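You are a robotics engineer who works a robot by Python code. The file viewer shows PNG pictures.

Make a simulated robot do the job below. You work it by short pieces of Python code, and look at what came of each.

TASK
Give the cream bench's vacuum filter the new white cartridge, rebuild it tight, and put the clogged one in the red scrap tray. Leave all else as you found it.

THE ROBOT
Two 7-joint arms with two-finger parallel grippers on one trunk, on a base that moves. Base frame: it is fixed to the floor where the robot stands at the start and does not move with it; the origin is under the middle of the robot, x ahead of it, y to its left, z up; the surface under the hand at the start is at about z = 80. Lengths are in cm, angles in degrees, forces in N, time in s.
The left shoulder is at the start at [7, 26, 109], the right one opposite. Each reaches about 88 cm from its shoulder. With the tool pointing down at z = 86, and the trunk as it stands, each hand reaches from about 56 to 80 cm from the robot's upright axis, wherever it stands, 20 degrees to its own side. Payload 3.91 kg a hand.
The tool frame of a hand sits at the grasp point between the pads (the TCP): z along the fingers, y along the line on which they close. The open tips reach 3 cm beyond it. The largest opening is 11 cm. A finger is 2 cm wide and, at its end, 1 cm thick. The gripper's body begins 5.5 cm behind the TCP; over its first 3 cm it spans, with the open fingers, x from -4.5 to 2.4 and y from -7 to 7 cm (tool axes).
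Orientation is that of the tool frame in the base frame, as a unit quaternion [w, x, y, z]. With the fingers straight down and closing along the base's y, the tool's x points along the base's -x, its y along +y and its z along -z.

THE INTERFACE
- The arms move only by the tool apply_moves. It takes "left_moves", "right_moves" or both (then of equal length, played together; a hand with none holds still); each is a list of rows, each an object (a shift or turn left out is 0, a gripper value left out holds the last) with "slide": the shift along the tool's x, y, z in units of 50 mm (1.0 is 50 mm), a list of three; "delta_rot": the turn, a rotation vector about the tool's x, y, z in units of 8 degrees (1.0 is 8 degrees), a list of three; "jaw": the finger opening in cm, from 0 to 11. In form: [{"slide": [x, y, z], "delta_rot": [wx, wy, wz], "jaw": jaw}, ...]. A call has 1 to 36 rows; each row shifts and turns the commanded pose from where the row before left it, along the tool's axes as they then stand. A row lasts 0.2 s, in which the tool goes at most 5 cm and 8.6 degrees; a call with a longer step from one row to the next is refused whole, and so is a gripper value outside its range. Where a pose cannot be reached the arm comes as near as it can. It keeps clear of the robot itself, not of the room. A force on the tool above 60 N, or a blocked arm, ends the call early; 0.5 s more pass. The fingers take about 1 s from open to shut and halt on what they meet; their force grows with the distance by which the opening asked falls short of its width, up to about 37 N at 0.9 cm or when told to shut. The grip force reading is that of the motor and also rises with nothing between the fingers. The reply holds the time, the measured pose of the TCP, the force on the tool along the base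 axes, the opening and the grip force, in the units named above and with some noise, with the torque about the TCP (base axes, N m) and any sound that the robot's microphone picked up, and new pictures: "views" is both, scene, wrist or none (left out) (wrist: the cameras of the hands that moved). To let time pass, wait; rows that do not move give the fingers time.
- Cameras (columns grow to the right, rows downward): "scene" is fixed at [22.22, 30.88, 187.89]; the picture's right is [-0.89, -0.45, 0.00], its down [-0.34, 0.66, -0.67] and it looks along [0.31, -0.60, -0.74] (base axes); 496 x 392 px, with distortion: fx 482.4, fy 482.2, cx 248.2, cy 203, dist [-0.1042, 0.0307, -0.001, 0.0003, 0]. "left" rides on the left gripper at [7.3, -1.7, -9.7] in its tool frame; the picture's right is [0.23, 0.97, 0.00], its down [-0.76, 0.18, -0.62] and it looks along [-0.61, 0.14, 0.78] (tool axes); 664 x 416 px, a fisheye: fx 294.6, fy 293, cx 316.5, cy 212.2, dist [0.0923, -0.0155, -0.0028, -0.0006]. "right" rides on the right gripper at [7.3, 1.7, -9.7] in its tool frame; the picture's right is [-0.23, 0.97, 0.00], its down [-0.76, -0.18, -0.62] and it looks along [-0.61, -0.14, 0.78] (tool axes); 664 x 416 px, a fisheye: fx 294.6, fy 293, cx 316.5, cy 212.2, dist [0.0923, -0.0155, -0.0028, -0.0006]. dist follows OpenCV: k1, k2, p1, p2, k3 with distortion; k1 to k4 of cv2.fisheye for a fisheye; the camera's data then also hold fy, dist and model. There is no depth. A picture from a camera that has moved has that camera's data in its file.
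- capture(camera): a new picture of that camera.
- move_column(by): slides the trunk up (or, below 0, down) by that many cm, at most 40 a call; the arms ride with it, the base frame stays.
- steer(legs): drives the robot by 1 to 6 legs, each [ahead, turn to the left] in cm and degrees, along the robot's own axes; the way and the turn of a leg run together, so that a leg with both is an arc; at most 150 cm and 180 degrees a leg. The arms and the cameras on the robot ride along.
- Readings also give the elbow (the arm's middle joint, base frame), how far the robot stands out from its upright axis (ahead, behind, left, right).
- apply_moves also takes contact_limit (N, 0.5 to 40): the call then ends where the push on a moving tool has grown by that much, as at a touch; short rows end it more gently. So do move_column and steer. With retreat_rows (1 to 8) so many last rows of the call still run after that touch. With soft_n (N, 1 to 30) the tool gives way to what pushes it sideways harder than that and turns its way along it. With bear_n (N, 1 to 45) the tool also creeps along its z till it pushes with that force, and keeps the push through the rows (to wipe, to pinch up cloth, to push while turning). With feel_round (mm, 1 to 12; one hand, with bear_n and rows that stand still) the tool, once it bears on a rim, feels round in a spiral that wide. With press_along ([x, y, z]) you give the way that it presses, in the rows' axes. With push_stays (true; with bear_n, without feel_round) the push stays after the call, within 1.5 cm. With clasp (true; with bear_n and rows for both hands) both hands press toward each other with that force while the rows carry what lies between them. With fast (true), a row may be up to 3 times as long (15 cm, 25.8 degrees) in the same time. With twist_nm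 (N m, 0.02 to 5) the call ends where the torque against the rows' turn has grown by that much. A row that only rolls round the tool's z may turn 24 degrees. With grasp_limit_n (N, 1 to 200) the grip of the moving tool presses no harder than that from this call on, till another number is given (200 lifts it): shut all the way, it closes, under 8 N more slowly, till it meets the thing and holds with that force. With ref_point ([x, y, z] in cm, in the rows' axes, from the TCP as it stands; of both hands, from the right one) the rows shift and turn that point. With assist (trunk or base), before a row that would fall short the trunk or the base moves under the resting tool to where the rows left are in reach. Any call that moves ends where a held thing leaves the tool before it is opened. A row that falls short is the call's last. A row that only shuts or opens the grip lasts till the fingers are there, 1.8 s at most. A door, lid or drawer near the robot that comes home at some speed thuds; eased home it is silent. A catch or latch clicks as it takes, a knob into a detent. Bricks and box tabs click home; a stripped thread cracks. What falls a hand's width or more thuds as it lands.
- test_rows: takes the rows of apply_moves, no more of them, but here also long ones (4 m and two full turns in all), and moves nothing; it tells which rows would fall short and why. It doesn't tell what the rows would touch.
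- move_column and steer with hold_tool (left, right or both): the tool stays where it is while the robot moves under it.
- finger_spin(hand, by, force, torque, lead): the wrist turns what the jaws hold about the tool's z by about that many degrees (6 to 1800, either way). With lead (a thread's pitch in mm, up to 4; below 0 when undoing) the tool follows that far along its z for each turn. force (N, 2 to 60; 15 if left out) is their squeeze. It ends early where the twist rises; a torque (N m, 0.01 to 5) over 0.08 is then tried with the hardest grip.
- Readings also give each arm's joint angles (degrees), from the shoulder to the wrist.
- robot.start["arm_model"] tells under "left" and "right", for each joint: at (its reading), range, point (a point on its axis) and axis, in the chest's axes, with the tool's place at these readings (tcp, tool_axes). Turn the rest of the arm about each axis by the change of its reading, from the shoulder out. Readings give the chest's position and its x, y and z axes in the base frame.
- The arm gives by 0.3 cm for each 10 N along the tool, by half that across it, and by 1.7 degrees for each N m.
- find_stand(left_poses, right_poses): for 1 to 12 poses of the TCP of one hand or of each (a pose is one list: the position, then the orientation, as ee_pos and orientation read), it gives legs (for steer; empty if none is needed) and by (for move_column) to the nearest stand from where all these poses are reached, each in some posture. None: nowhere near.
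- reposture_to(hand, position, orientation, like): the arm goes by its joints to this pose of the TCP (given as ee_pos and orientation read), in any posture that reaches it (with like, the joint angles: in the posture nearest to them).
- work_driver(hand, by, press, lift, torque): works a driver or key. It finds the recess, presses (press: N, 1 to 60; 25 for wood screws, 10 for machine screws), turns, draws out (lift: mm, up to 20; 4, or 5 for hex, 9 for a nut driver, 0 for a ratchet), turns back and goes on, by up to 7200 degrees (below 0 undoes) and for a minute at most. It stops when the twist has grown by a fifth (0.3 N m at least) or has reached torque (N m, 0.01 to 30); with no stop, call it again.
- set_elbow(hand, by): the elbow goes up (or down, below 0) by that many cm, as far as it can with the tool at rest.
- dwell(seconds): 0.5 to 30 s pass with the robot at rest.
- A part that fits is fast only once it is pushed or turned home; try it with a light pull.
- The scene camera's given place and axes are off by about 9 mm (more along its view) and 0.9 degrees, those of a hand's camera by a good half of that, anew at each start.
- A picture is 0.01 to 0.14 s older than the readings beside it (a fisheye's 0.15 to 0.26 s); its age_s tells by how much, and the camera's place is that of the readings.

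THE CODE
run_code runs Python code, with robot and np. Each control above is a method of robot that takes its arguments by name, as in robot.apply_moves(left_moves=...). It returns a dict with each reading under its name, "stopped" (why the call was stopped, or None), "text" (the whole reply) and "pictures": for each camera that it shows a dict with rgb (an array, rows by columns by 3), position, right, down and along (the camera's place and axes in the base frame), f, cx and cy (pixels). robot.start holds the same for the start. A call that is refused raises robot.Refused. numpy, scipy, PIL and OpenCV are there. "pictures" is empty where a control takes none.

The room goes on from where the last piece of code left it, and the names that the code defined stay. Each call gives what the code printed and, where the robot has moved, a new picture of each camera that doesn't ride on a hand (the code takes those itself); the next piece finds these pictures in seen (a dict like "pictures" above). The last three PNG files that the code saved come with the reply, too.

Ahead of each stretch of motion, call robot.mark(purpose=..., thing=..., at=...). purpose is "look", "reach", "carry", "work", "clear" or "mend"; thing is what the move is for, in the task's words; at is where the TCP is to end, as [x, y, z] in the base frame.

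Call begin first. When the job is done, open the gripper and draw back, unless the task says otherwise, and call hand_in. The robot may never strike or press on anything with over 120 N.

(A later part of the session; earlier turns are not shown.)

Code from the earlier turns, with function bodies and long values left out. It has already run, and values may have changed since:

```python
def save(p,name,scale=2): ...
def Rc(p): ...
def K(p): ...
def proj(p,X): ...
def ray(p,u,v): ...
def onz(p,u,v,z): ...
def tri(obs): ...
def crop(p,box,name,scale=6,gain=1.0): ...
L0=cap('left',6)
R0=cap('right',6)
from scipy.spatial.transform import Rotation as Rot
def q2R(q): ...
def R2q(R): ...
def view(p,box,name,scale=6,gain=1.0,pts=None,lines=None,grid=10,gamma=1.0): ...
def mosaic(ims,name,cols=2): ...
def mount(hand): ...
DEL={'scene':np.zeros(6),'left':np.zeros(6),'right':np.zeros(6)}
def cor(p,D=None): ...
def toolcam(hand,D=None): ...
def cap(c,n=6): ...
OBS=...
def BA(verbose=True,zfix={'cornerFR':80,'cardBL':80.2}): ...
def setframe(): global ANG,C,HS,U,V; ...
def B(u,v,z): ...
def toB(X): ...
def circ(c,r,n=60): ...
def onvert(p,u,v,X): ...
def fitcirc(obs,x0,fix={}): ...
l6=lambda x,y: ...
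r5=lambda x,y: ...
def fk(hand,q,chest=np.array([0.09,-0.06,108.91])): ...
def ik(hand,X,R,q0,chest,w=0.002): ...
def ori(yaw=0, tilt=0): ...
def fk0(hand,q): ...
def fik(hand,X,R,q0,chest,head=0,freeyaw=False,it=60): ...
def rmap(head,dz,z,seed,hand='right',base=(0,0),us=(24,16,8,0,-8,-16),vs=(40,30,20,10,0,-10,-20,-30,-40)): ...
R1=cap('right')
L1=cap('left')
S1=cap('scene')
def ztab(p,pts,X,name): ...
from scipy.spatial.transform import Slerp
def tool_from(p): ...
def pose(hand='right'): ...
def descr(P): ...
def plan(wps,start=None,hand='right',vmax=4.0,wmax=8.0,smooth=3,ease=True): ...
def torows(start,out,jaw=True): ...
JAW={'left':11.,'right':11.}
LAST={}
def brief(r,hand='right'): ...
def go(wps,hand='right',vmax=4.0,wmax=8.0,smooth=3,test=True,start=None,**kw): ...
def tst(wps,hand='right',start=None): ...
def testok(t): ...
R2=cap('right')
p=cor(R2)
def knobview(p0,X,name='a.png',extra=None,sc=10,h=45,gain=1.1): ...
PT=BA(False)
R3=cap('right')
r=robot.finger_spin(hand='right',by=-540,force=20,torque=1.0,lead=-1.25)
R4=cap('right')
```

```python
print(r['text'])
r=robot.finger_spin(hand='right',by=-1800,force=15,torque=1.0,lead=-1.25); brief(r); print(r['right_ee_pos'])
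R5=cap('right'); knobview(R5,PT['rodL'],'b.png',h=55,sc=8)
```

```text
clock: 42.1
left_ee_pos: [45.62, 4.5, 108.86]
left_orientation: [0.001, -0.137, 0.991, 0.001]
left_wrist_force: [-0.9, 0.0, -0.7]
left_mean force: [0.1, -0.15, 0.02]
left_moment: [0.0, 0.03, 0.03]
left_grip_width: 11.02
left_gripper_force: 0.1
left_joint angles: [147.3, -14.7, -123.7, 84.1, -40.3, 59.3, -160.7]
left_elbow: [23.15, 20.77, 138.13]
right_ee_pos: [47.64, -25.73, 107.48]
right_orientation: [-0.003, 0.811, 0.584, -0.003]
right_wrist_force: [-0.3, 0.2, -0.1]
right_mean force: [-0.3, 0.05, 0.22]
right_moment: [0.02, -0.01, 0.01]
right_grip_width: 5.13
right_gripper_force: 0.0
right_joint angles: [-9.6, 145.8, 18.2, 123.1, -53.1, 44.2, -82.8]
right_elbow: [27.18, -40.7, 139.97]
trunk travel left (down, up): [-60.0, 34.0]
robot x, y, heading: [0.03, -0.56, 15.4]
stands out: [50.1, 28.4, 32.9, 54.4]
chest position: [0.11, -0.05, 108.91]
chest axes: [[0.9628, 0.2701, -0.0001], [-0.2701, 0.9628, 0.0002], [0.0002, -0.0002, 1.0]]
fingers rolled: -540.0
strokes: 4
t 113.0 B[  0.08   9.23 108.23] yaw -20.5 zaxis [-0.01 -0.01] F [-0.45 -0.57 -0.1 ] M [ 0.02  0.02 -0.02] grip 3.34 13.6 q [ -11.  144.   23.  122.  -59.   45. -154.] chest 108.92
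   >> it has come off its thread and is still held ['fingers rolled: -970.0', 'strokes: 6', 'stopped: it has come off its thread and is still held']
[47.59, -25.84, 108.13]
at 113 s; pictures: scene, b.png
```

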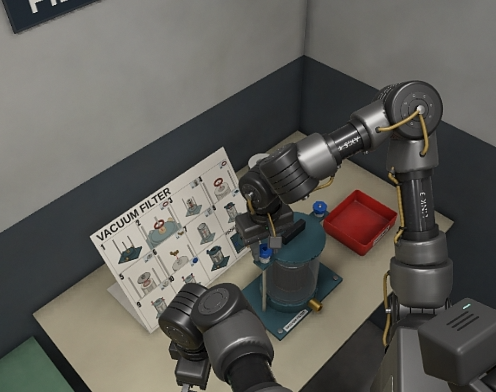

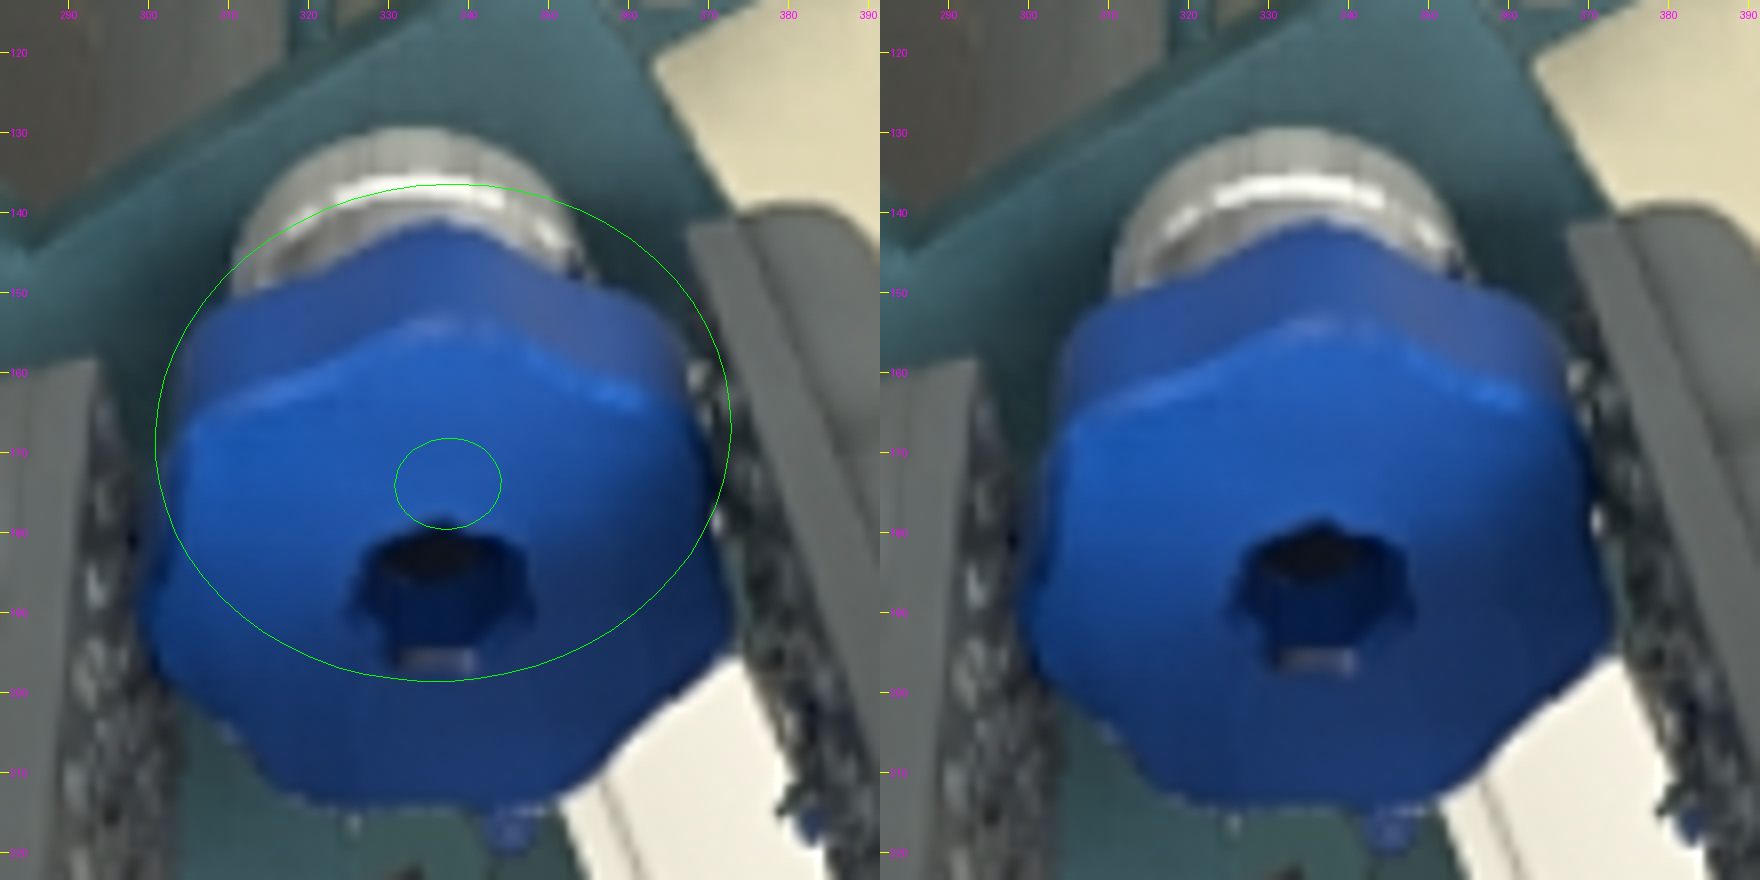

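```python
_pose=pose
EST={}
def meas(r=None,hand='right'):
    X,R=_pose(hand)
    if r is not None:
        X=(X+np.array(r[hand+'_ee_pos']))/2
        R=Rot.from_matrix(np.array([R,q2R(r[hand+'_orientation'])])).mean().as_matrix()
    return X,R
def sync(r,hand='right'): EST[hand]=meas(r,hand)
def pose(hand='right'): return EST[hand] if hand in EST else _pose(hand)
def brief(r,hand='right'):
    LAST['r']=r
    f=np.array(r.get(hand+'_mean force',r[hand+'_wrist_force']));m=np.array(r[hand+'_moment'])
    print('t',r['clock'],descr(pose(hand)),'| cap',toB(_pose(hand)[0]),'ee',toB(r[hand+'_ee_pos']),'\n    F',np.array([f@U,f@V,f[2]]),'M',np.array([m@U,m@V,m[2]]),'grip',r[hand+'_grip_width'],r[hand+'_gripper_force'],'q',np.round(r[hand+'_joint angles']),'chest',r['chest position'][2])
    known=('clock','left_','right_','trunk travel','robot x','stands out','chest ','right joints allow')
    ex=[l for l in r['text'].split('\n') if not l.startswith(known)]
    if ex or r['stopped']: print('   >>',r['stopped'],ex)
def run(rows,end,hand='right',**kw):
    for i in range(0,len(rows),36):
        r=robot.apply_moves(**{hand+'_moves':rows[i:i+36]},**kw)
        if r['stopped']: break
    Xm,Rm=meas(r,hand)
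    if r['stopped'] or end is None or np.linalg.norm(Xm-end[0])>0.4 or any(k in kw for k in('bear_n','soft_n')): EST[hand]=(Xm,Rm)
    else: EST[hand]=(end[0]+0.35*(Xm-end[0]),Slerp([0,1],Rot.from_matrix(np.array([end[1],Rm])))(0.35).as_matrix())
    brief(r,hand); return r
def go(wps,hand='right',vmax=4.0,wmax=8.0,smooth=3,test=True,start=None,**kw):
    s,out=plan(wps,start,hand,vmax,wmax,smooth)
    usej=any(len(w)>2 and w[2] is not None for w in wps)
    rows=torows(s,out,usej)
    if test:
        st=max(1,int(np.ceil(len(out)/36)))
        t=robot.test_rows(**{hand+'_moves':torows(s,out[::-1][::st][::-1],False)}); LAST['t']=t
        if not testok(t): print('TEST FAILED',t['text']); raise RuntimeError('unreachable')
    if usej: JAW[hand]=out[-1][2]
    return run(rows,out[-1][:2],hand,**kw)
def jaw(w,hand='right',**kw):
    JAW[hand]=w; return run([{'jaw':w}],pose(hand),hand,**kw)
def down(d,lim=3,step=0.3,hand='right',**kw):
    X,R=pose(hand);n=int(np.ceil(d/step)); s=(R.T@np.array([0,0,-d/n])/5).tolist()
    return run([{'slide':s}]*n,(X-[0,0,d],R),hand,contact_limit=lim,**kw)
def up(d,hand='right'): return pose(hand)[0]+[0,0,d]
def full(p,name='a.png',gain=1.0,**kw): view(p,(0,0,664,416),name,2,gain,grid=50,**kw)
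sync(r); JAW['right']=2.5
PARK={'knobL':(-13.5,-43),'washL':(-13.5,-37.5),'knobR':(-13.5,-32),'washR':(-13.5,-26.5)}
robot.mark(purpose='carry',thing='left knob of the vacuum filter',at=B(*PARK['knobL'],83.5).tolist())
X,R=pose()
r=go([(up(3.0),R,None,1.5),(B(-1,4,111.5),ori(315)),(B(-9,-20,109),ori(240)),(B(-13.5,-41,92),ori(190)),(B(*PARK['knobL'],87),ori(180)),(B(*PARK['knobL'],84.5),ori(180),None,1.5)])
R6=cap('right'); full(R6)
```

```text
t 118.9 B[-13.45 -42.99  84.51] yaw -179.9 zaxis [0. 0.] | cap [-13.39 -42.97  84.61] ee [-13.33 -42.95  84.47] 
    F [-0.44  0.38 -0.1 ] M [-0.01  0.01  0.  ] grip 3.27 35.7 q [ 64. 134. -93.  97. -65.  15. -91.] chest 108.92
at 119 s; pictures: scene, a.png
```

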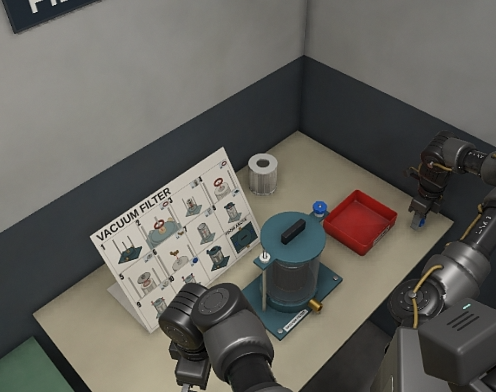

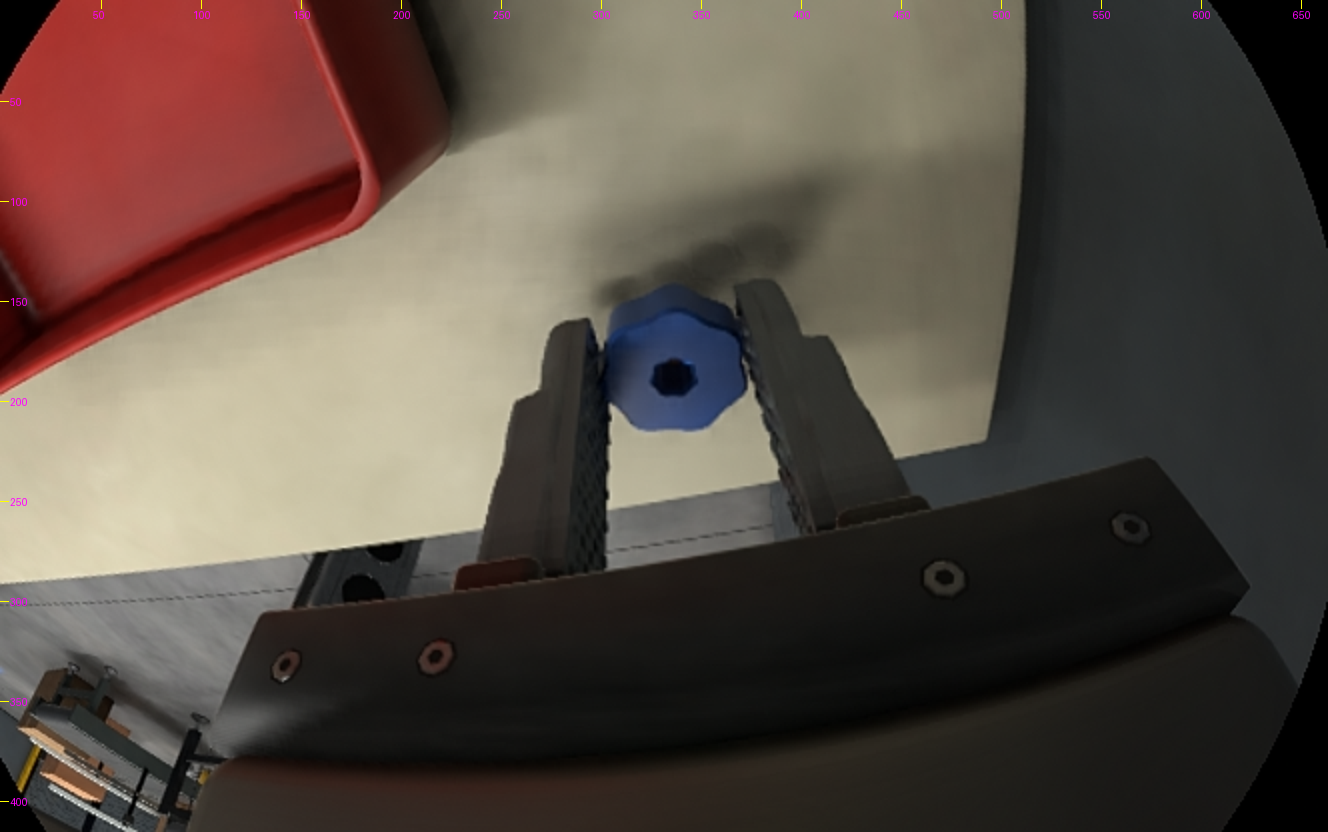

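```python
r=down(2.0,3,0.25)
PP={'knobL':pose()}
R7=cap('right')
robot.mark(purpose='clear',thing='left knob of the vacuum filter',at=up(5).tolist())
r=jaw(4.5)
R8=cap('right')
mosaic([view(R7,(270,110,410,250),None,6,1.4),view(R8,(270,110,410,250),None,6,1.4)],'a.png')
```

```text
t 121.0 B[-13.3  -43.17  83.01] yaw -179.7 zaxis [0. 0.] | cap [-13.29 -43.12  82.95] ee [-13.32 -43.22  83.08] 
    F [ 0.44 -0.38  0.8 ] M [ 0.01 -0.01 -0.01] grip 3.27 35.2 q [ 65. 133. -96.  96. -64.  14. -91.] chest 108.92
   >> stopped in row 8 (right hand): the force on the tool changed by as much as was asked; the commanded pose now lies on the row's line, as far along as the tool got ["stopped in row 8 (right hand): the force on the tool changed by as much as was asked; the commanded pose now lies on the row's line, as far along as the tool got"]
t 121.7 B[-13.32 -43.12  83.03] yaw -179.7 zaxis [0. 0.] | cap [-13.33 -43.    83.04] ee [-13.35 -43.04  83.06] 
    F [ 0.31 -0.24  0.37] M [ 0.01 -0.03  0.02] grip 4.49 0.0 q [ 65. 133. -96.  96. -64.  14. -91.] chest 108.92
at 122 s; pictures: scene, a.png
```

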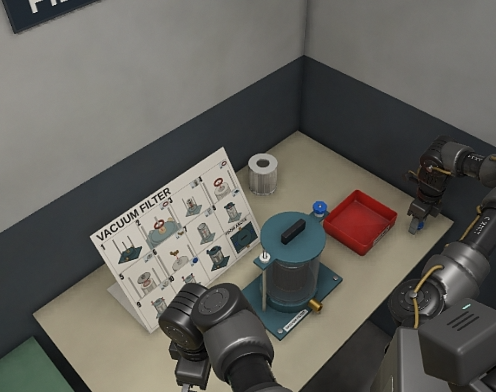

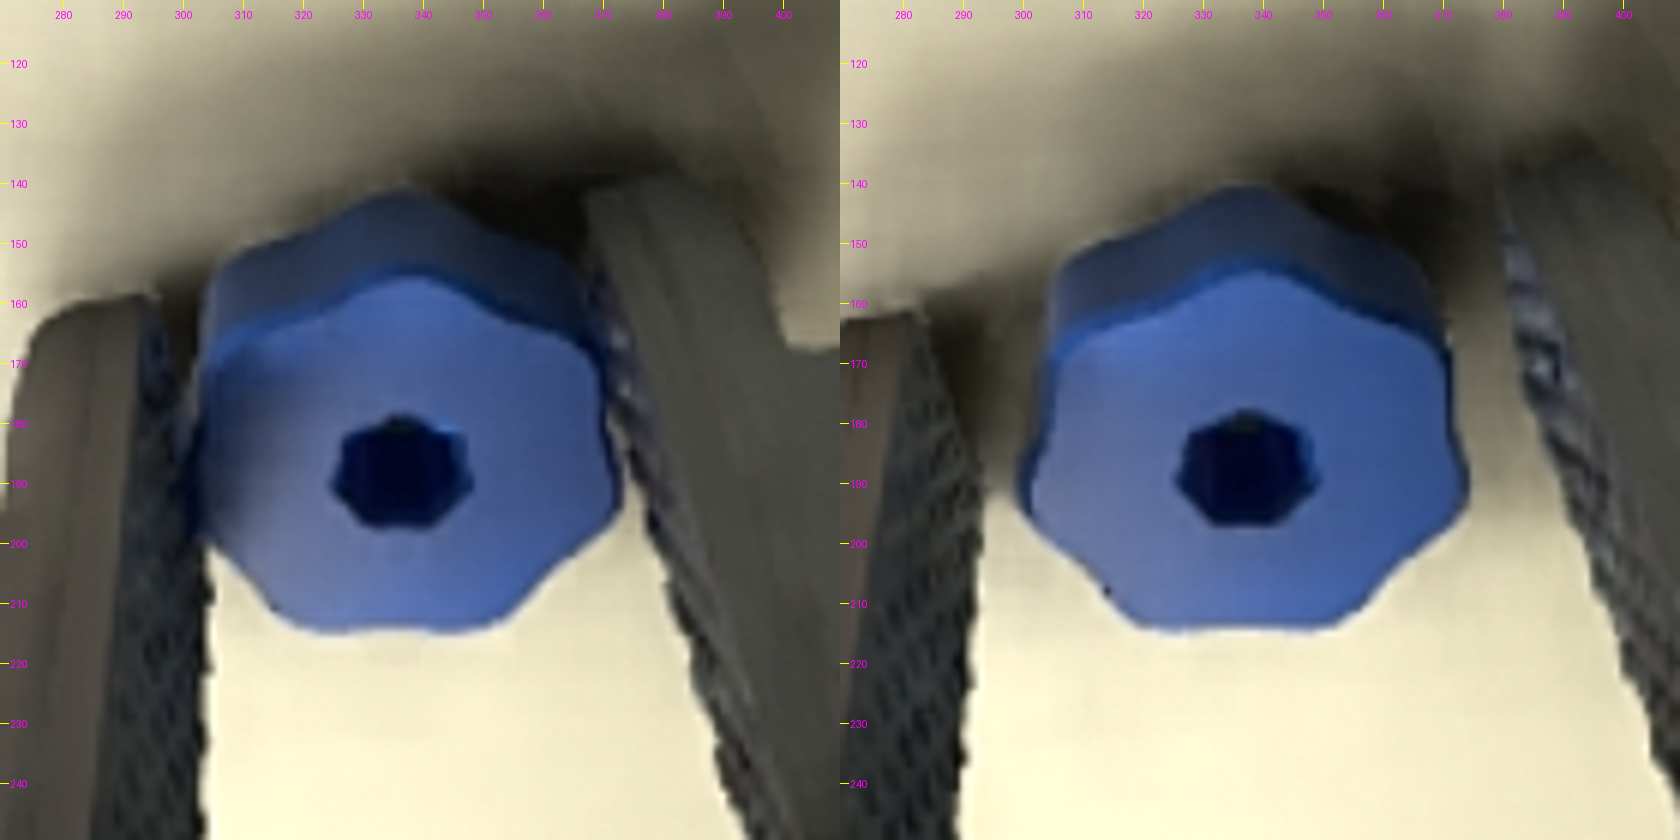

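```python
robot.mark(purpose='reach',thing='left washer of the vacuum filter',at=B(0,HS,106.3).tolist())
X,R=pose()
r=go([(up(4),R,None,2.5),(B(-12,-36,100),ori(180),4.0),(B(-6,-18,111),ori(180)),(B(0,HS-2,111),ori(180)),(B(0,HS,110),ori(180),None,2)])
R9=cap('right'); knobview(R9,PT['rodL'],'a.png',extra=[(104.4,1.15),(103,1.15),(106.15,.3)],h=45,sc=10)
S2=cap('scene'); view(S2,(245,235,285,275),'b.png',20,1.3)
```

```text
t 126.3 B[  0.1    9.43 109.97] yaw 179.9 zaxis [-0. -0.] | cap [  0.28   9.57 109.96] ee [  0.27   9.54 109.88] 
    F [-0.   -0.32  0.5 ] M [-0.01  0.02 -0.02] grip 4.11 0.0 q [-12. 141.  31. 119. -69.  46.   3.] chest 108.88
at 126 s; pictures: scene, a.png, b.png
```

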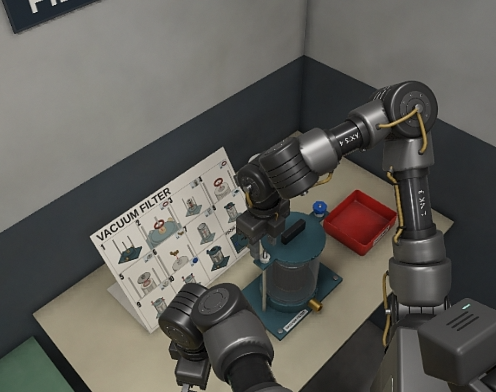

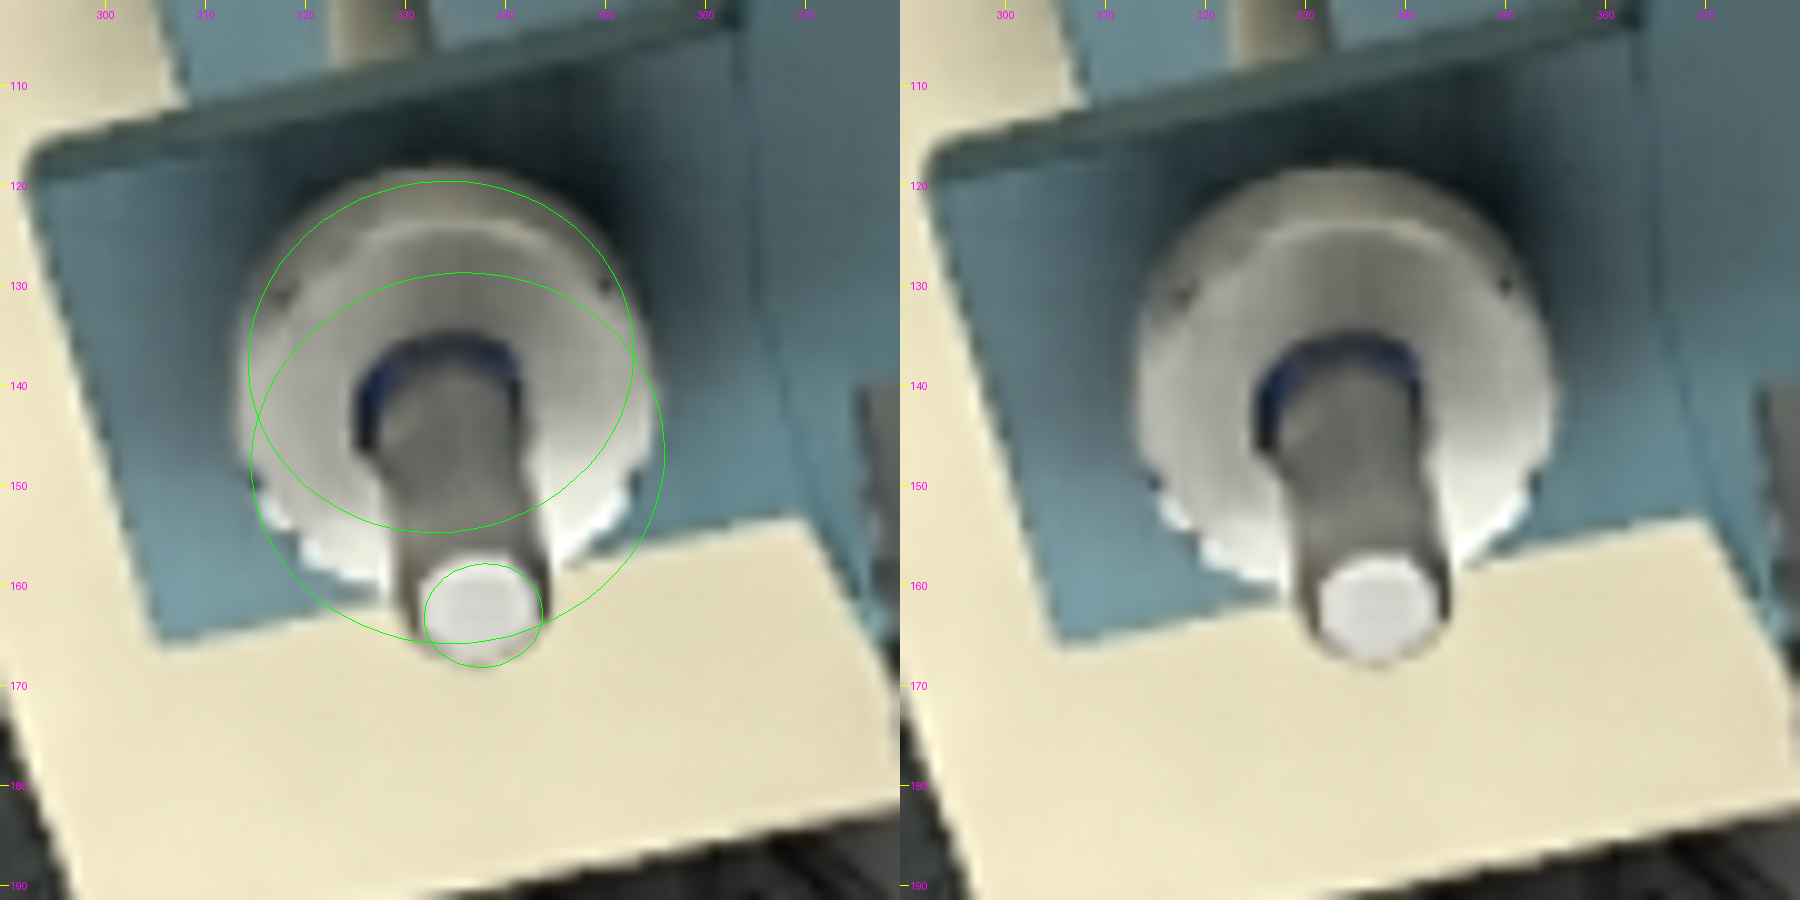

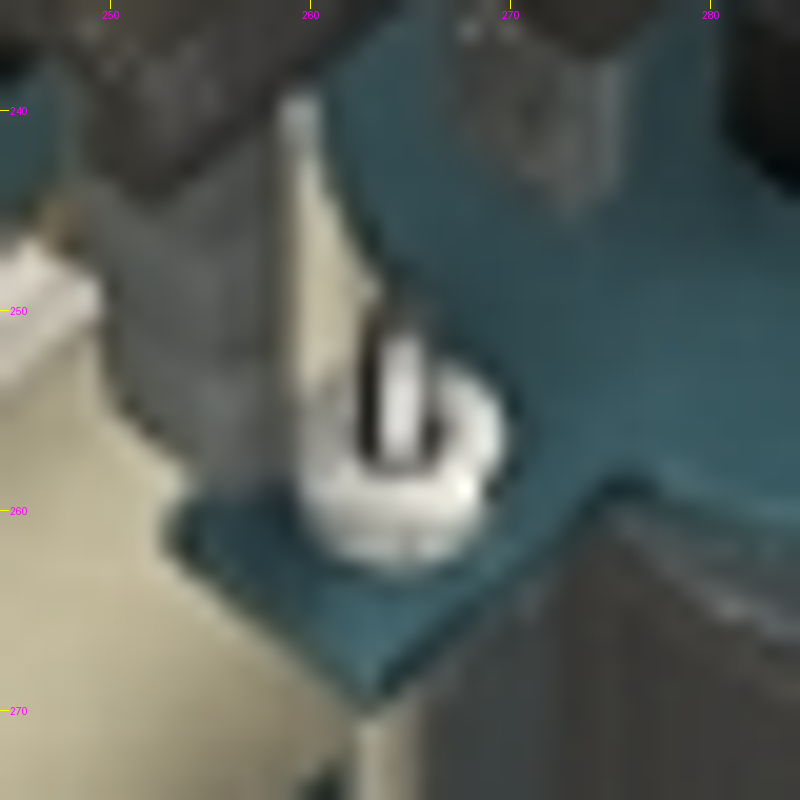

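```python
def run(rows,end,hand='right',**kw):
    for i in range(0,len(rows),36):
        r=robot.apply_moves(**{hand+'_moves':rows[i:i+36]},**kw)
        if r['stopped']: break
    EST[hand]=meas(r,hand)
    brief(r,hand); return r
def look(n=6):
    p=cap('right',n); EST['right']=tool_from(p); return p
def intool(p,X):
    T,R=tool_from(p); return R.T@(np.array(X)-T)
p=look(); OBS['rodL'].append((R9,337.2,162))
X=onz(cor(p),337.2,162,106.15); Xw=onz(cor(p),333.8,142.3,103.95); print(toB(X),toB(Xw))
T=(X+Xw)/2; T[2]=106.25
r=go([(T+[0,0,1.5],ori(180),3.8),(T,ori(180),3.8,1.0)],vmax=2)
p=look(); knobview(p,T,'a.png',extra=[(103.95,1.2),(103,1.2),(106.15,.3)],h=55,sc=8)
```

```text
[  0.07   9.38 106.15] [  0.15   9.39 103.95]
t 127.5 B[  0.12   9.41 106.22] yaw 179.8 zaxis [-0. -0.] | cap [  0.13   9.49 106.18] ee [  0.12   9.33 106.27] 
    F [-0.09  1.23  1.4 ] M [-0.03 -0.01  0.02] grip 3.81 0.1 q [-15. 138.  31. 124. -66.  41.   7.] chest 108.89
at 127 s; pictures: scene, a.png
```

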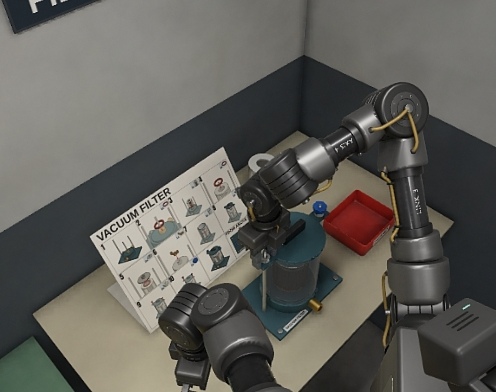

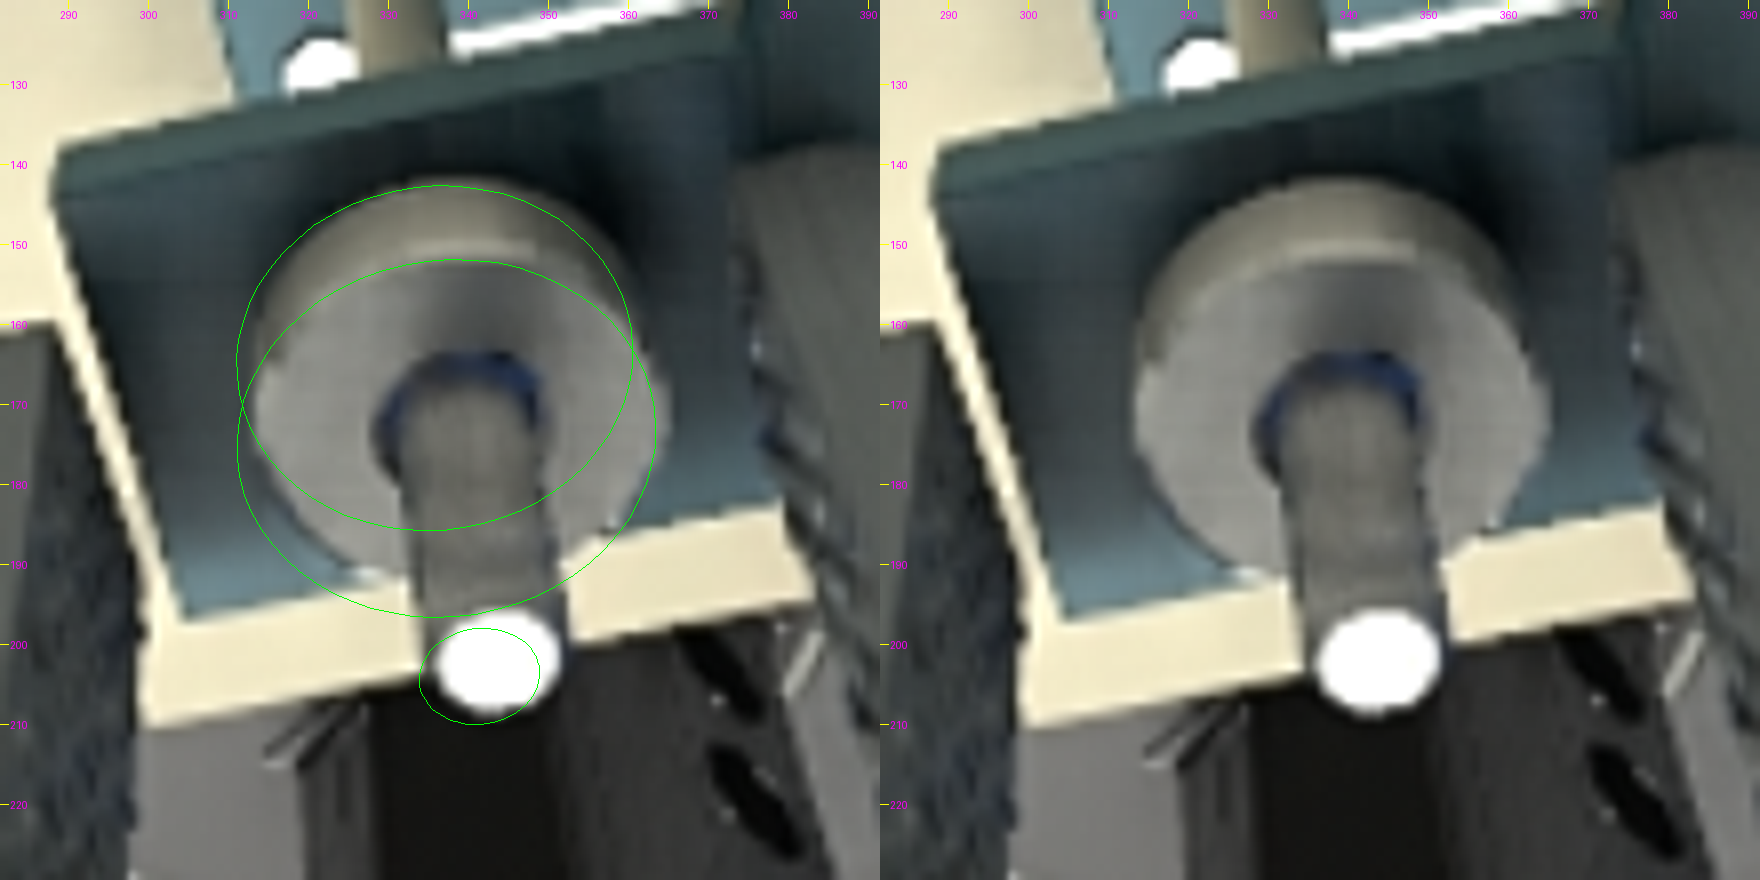

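```python
GR={}
r=jaw(0,grasp_limit_n=15); GR['washL']=(pose(),look())
robot.mark(purpose='carry',thing='left washer of the vacuum filter',at=B(*PARK['washL'],83.3).tolist())
X,R=pose()
r=go([(up(4.6),R,None,1.2),(B(-1,4,111.5),ori(180)),(B(-9,-19,109),ori(180)),(B(-13.5,-35.5,93),ori(180)),(B(*PARK['washL'],87),ori(180)),(B(*PARK['washL'],83.9),ori(180),None,1.5)])
p=look(); full(p,gain=1.2)
```

```text
t 128.8 B[  0.08   9.24 106.4 ] yaw 179.9 zaxis [-0.01 -0.  ] | cap [  0.02   9.29 106.43] ee [  0.13   9.18 106.37] 
    F [ 0.56 -0.62  3.1 ] M [-0.12 -0.03  0.03] grip 2.32 13.3 q [-15. 138.  31. 124. -66.  41.   7.] chest 108.89
t 133.8 B[-13.15 -37.39  83.43] yaw -179.6 zaxis [0.01 0.  ] | cap [-13.2  -37.4   83.47] ee [-13.11 -37.39  83.4 ] 
    F [0.29 0.41 0.4 ] M [ 0.02  0.03 -0.01] grip 2.32 13.3 q [ 64. 135. -92. 110. -64.  10. -80.] chest 108.9
at 134 s; pictures: scene, a.png
```

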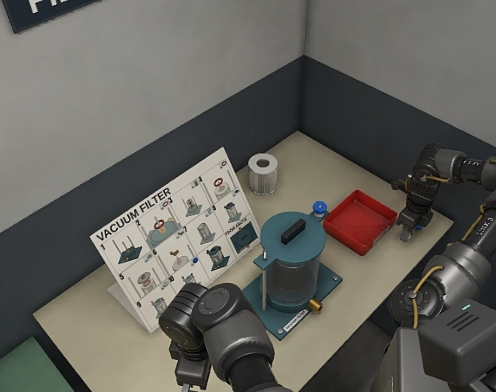

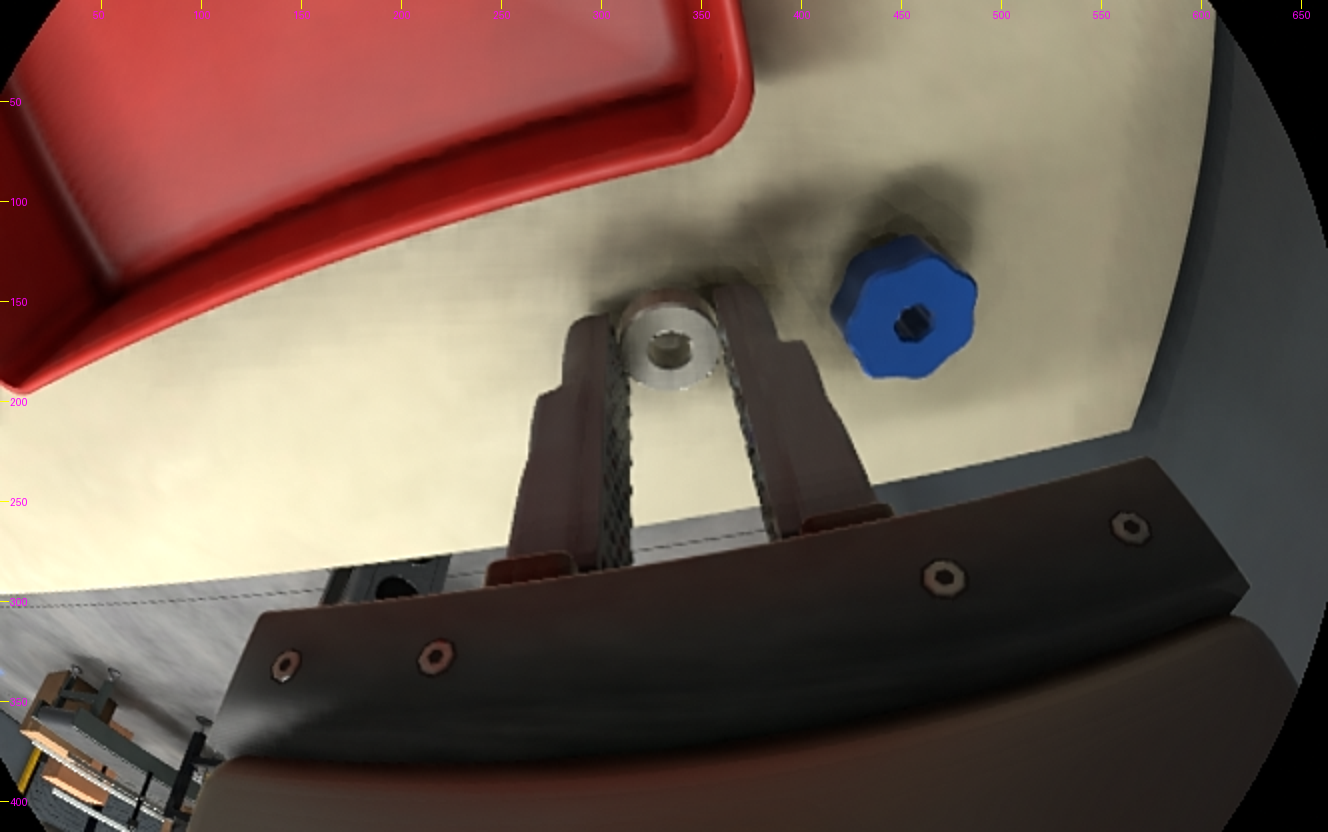

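```python
def skew(a): return np.array([[0,-a[2],a[1]],[a[2],0,-a[0]],[-a[1],a[0],0]])
KF={}
def kf_reset(r,hand='right',sp=0.1,sa=0.3):
    X,R=meas(r,hand); KF[hand]=[X,R,np.diag([sp**2]*3+[np.radians(sa)**2]*3)]; EST[hand]=(X,R)
def kf_upd(r,hand='right',infl=1.):
    X,R,P=KF[hand]; Xm,Rm=meas(r,hand)
    y=np.concatenate([Xm-X,Rot.from_matrix(Rm@R.T).as_rotvec()])
    N=np.diag([.08**2]*3+[np.radians(.25)**2]*3)*infl**2
    Kg=P@np.linalg.inv(P+N); d=Kg@y
    KF[hand]=[X+d[:3],Rot.from_rotvec(d[3:]).as_matrix()@R,(np.eye(6)-Kg)@P]; EST[hand]=tuple(KF[hand][:2])
    return y
def kf_pred(rows,hand='right'):
    X,R,P=KF[hand];X0=X.copy()
    for w in rows:
        X=X+R@np.array(w.get('slide',[0,0,0]))*5; R=R@Rot.from_rotvec(np.radians(8*np.array(w.get('delta_rot',[0,0,0])))).as_matrix()
    F=np.eye(6);F[:3,3:]=-skew(X-X0)
    KF[hand]=[X,R,F@P@F.T+np.diag([.02**2]*3+[np.radians(.03)**2]*3)]
import re
def run(rows,end=None,hand='right',infl=1.,**kw):
    for i in range(0,len(rows),36):
        part=rows[i:i+36]
        r=robot.apply_moves(**{hand+'_moves':part},**kw)
        if r['stopped']:
            m=re.search(r'row (\d+)',r['stopped']); k=int(m.group(1)) if m else len(part)
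            kf_pred(part[:k],hand); d=KF[hand][1]@np.array(part[min(k,len(part))-1].get('slide',[0,0,0]))*5
            KF[hand][2][:3,:3]+=np.outer(d,d)*25+np.eye(3)*.04**2+np.diag([0,0,.3**2])
            if np.any(np.abs(part[min(k,len(part))-1].get('delta_rot',[0,0,0]))>np.array(0.05)): KF[hand][2][3:,3:]+=np.eye(3)*.1**2
            break
        kf_pred(part,hand)
    if 'bear_n' in kw or 'soft_n' in kw: KF[hand][2][:3,:3]+=np.eye(3)*2**2
    y=kf_upd(r,hand,infl)
    brief(r,hand); print('    innov',np.array([y[:3]@U,y[:3]@V,y[2]]),np.degrees(y[3:])); return r
def look(n=6):
    # picture whose camera pose is the mean of the tracked and the read pose
    p=cap('right',n); return p
def lookc(p):
    # camera placed by the tracked commanded pose: for moves relative to the picture
    X,R=pose(); t,Rm=mount('right'); q=dict(p); q['position']=X+R@t; q['right'],q['down'],q['along']=(R@Rm).T; return q
kf_reset(r)
r=down(0.7,3,0.18)
PP['washL']=pose(); pw=look()
robot.mark(purpose='clear',thing='left washer of the vacuum filter',at=up(5).tolist())
r=jaw(3.6); pw2=look()
mosaic([view(pw,(290,120,390,220),None,8,1.4),view(pw2,(290,120,390,220),None,8,1.4)],'b.png')
robot.mark(purpose='reach',thing='right knob of the vacuum filter',at=B(0,-HS,107.3).tolist())
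X,R=pose()
r=go([(up(4),R,None,2.5),(B(-11,-31,100),ori(155),4.6),(B(-4,-17,111),ori(110)),(B(-.5,-HS-1,111.5),ori(92)),(B(0,-HS,110.5),ori(90),None,2)])
p=look(); knobview(lookc(p),PT['rodR'],'a.png')
```

```text
t 135.2 B[-13.22 -37.38  83.08] yaw -179.6 zaxis [0. 0.] | cap [-13.29 -37.37  83.15] ee [-13.21 -37.39  83.01] 
    F [-0.44  0.38  0.5 ] M [-0.02 -0.02 -0.01] grip 2.32 13.3 q [ 64. 134. -93. 109. -64.  10. -80.] chest 108.9
   >> stopped in row 4 (right hand): the force on the tool changed by as much as was asked; the commanded pose now lies on the row's line, as far along as the tool got ["stopped in row 4 (right hand): the force on the tool changed by as much as was asked; the commanded pose now lies on the row's line, as far along as the tool got"]
    innov [-0.1   0.01  0.35] [-0.    0.12 -0.05]
t 135.8 B[-13.23 -37.38  83.08] yaw -179.7 zaxis [0. 0.] | cap [-13.28 -37.37  83.14] ee [-13.2  -37.4   83.01] 
    F [-0.12  0.41  0.77] M [ 0.02  0.02 -0.02] grip 3.61 0.0 q [ 64. 134. -93. 109. -64.  10. -80.] chest 108.9
    innov [-0.02 -0.   -0.  ] [-0.06  0.07 -0.03]
t 139.4 B[  0.05  -9.52 110.59] yaw 89.9 zaxis [0. 0.] | cap [  0.08  -9.56 110.56] ee [  0.03  -9.7  110.62] 
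    F [-0.28  0.86 -0.7 ] M [ 0.02  0.05 -0.01] grip 4.52 0.0 q [ 15. 139.  -8. 117. -74.  47.  58.] chest 108.95
    innov [ 0.05 -0.27  0.09] [ 0.08 -0.08 -0.26]
at 139 s; pictures: scene, b.png, a.png
```

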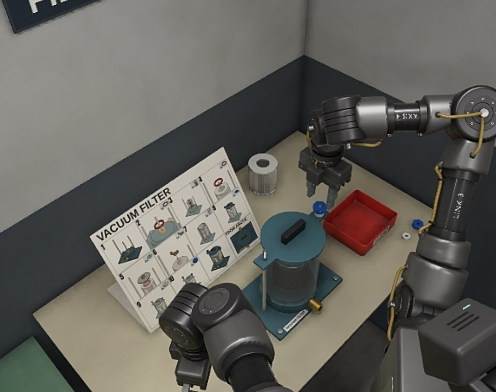

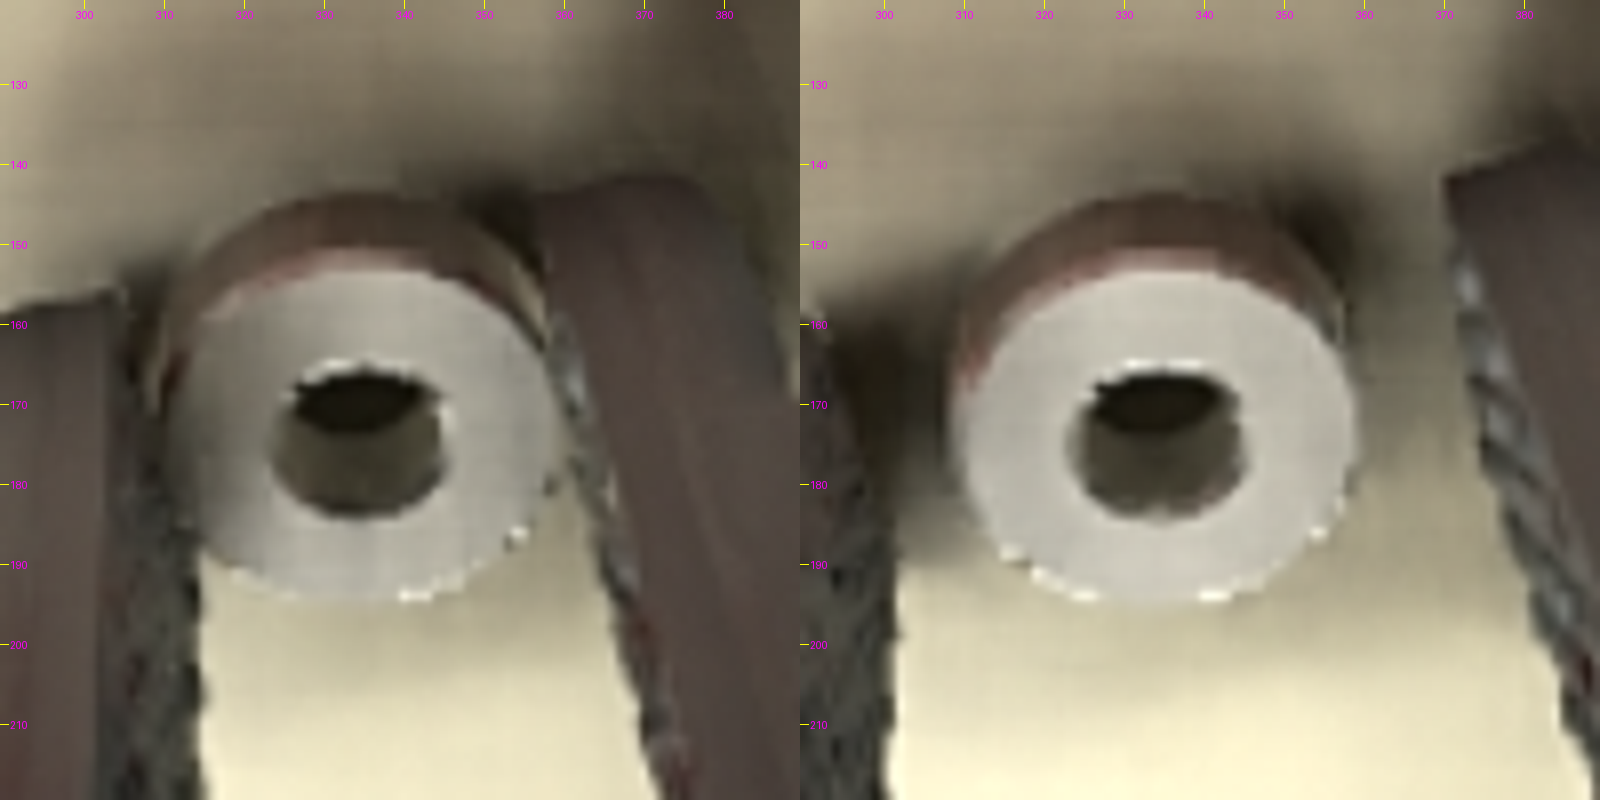

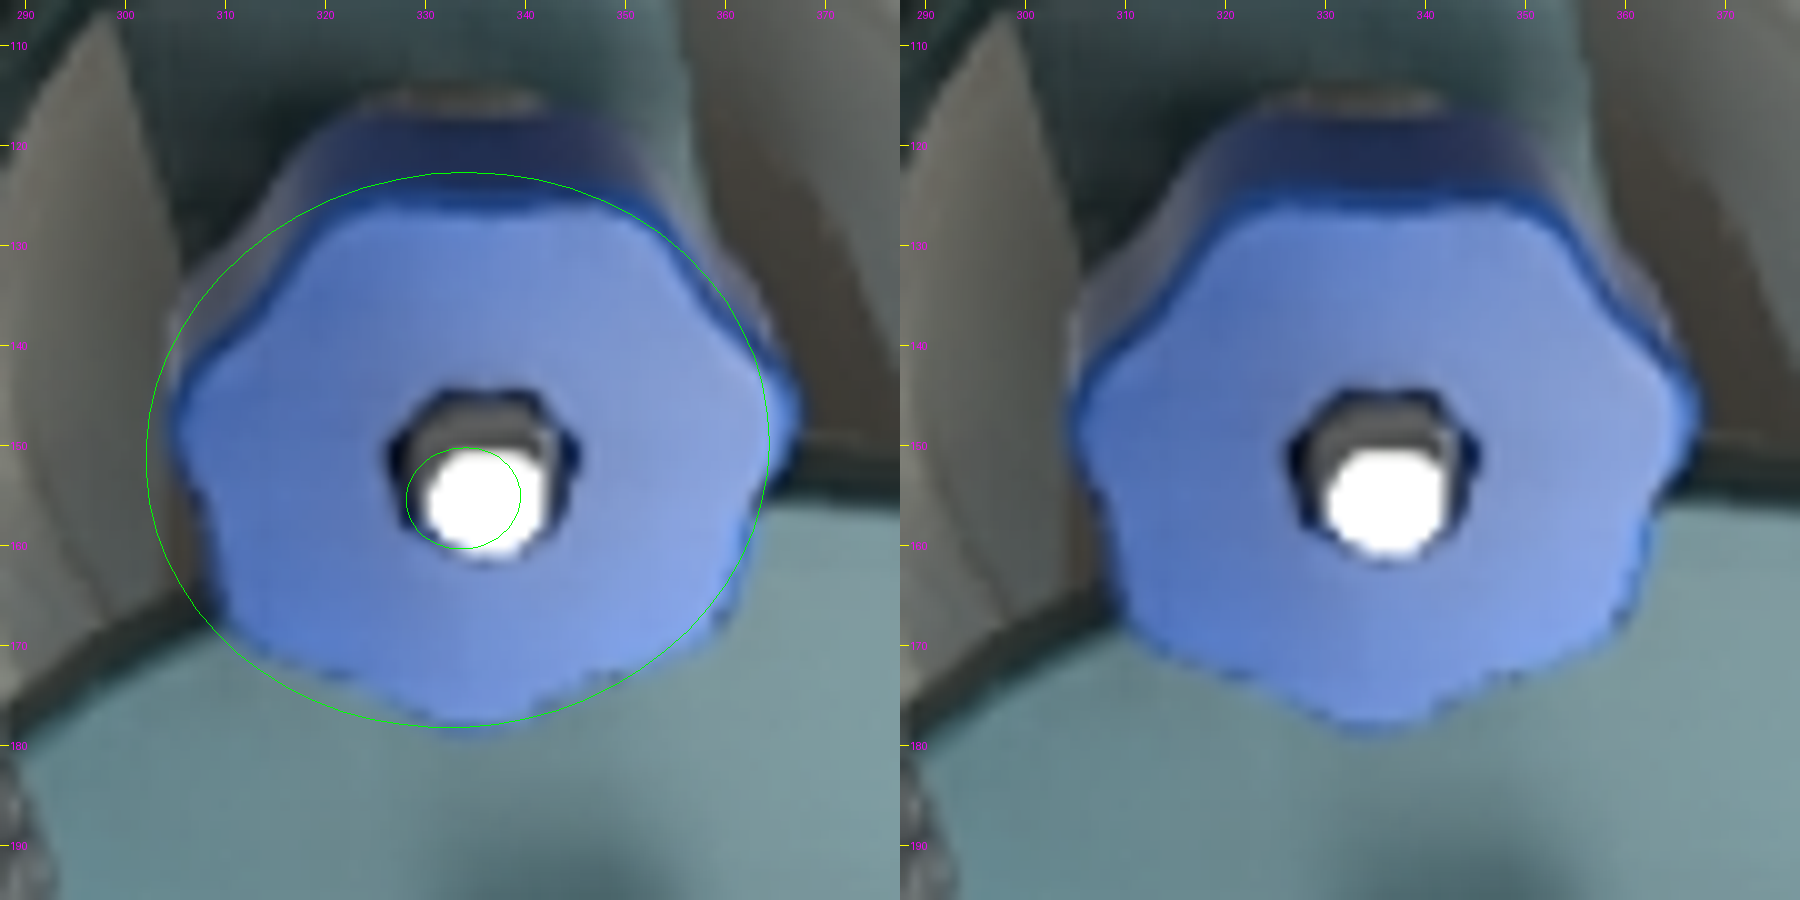

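```python
OBS['rodR'].append((p,336.2,155.5))
T=onz(cor(lookc(p)),336.2,155.5,106.17); print(toB(T)); T[2]=107.45
r=go([(T+[0,0,1.5],ori(90),4.3),(T,ori(90),4.3,1.0)],vmax=2)
pk0=look(); 
robot.mark(purpose='work',thing='right knob of the vacuum filter',at=(T+[0,0,.7]).tolist())
r=robot.finger_spin(hand='right',by=-1800,force=15,torque=1.0,lead=-1.4); kf_reset(r); brief(r)
pk1=look()
mosaic([view(pk0,(280,120,400,240),None,7,1.2),view(pk1,(280,120,400,240),None,7,1.2)],'a.png')
```

```text
[ -0.12  -9.36 106.17]
t 141.5 B[ -0.13  -9.35 107.45] yaw 89.9 zaxis [ 0. -0.] | cap [ -0.2   -9.32 107.43] ee [ -0.08  -9.37 107.46] 
    F [0.6  0.09 1.1 ] M [-0.01 -0.   -0.02] grip 4.36 0.0 q [ 15. 135.  -8. 122. -72.  42.  63.] chest 108.95
    innov [-0.02  0.02 -0.  ] [-0.23 -0.21 -0.25]
t 204.4 B[ -0.24  -9.59 107.56] yaw -60.1 zaxis [-0.  0.] | cap [ -0.26  -9.54 107.56] ee [ -0.21  -9.64 107.56] 
    F [ 0.18 -0.23  0.13] M [ 0.03 -0.    0.02] grip 5.11 0.0 q [  15.  138.  -12.  121.  -68.   43. -148.] chest 108.86
   >> None ['fingers rolled: -930.0', 'strokes: 6']
at 204 s; pictures: scene, a.png
```

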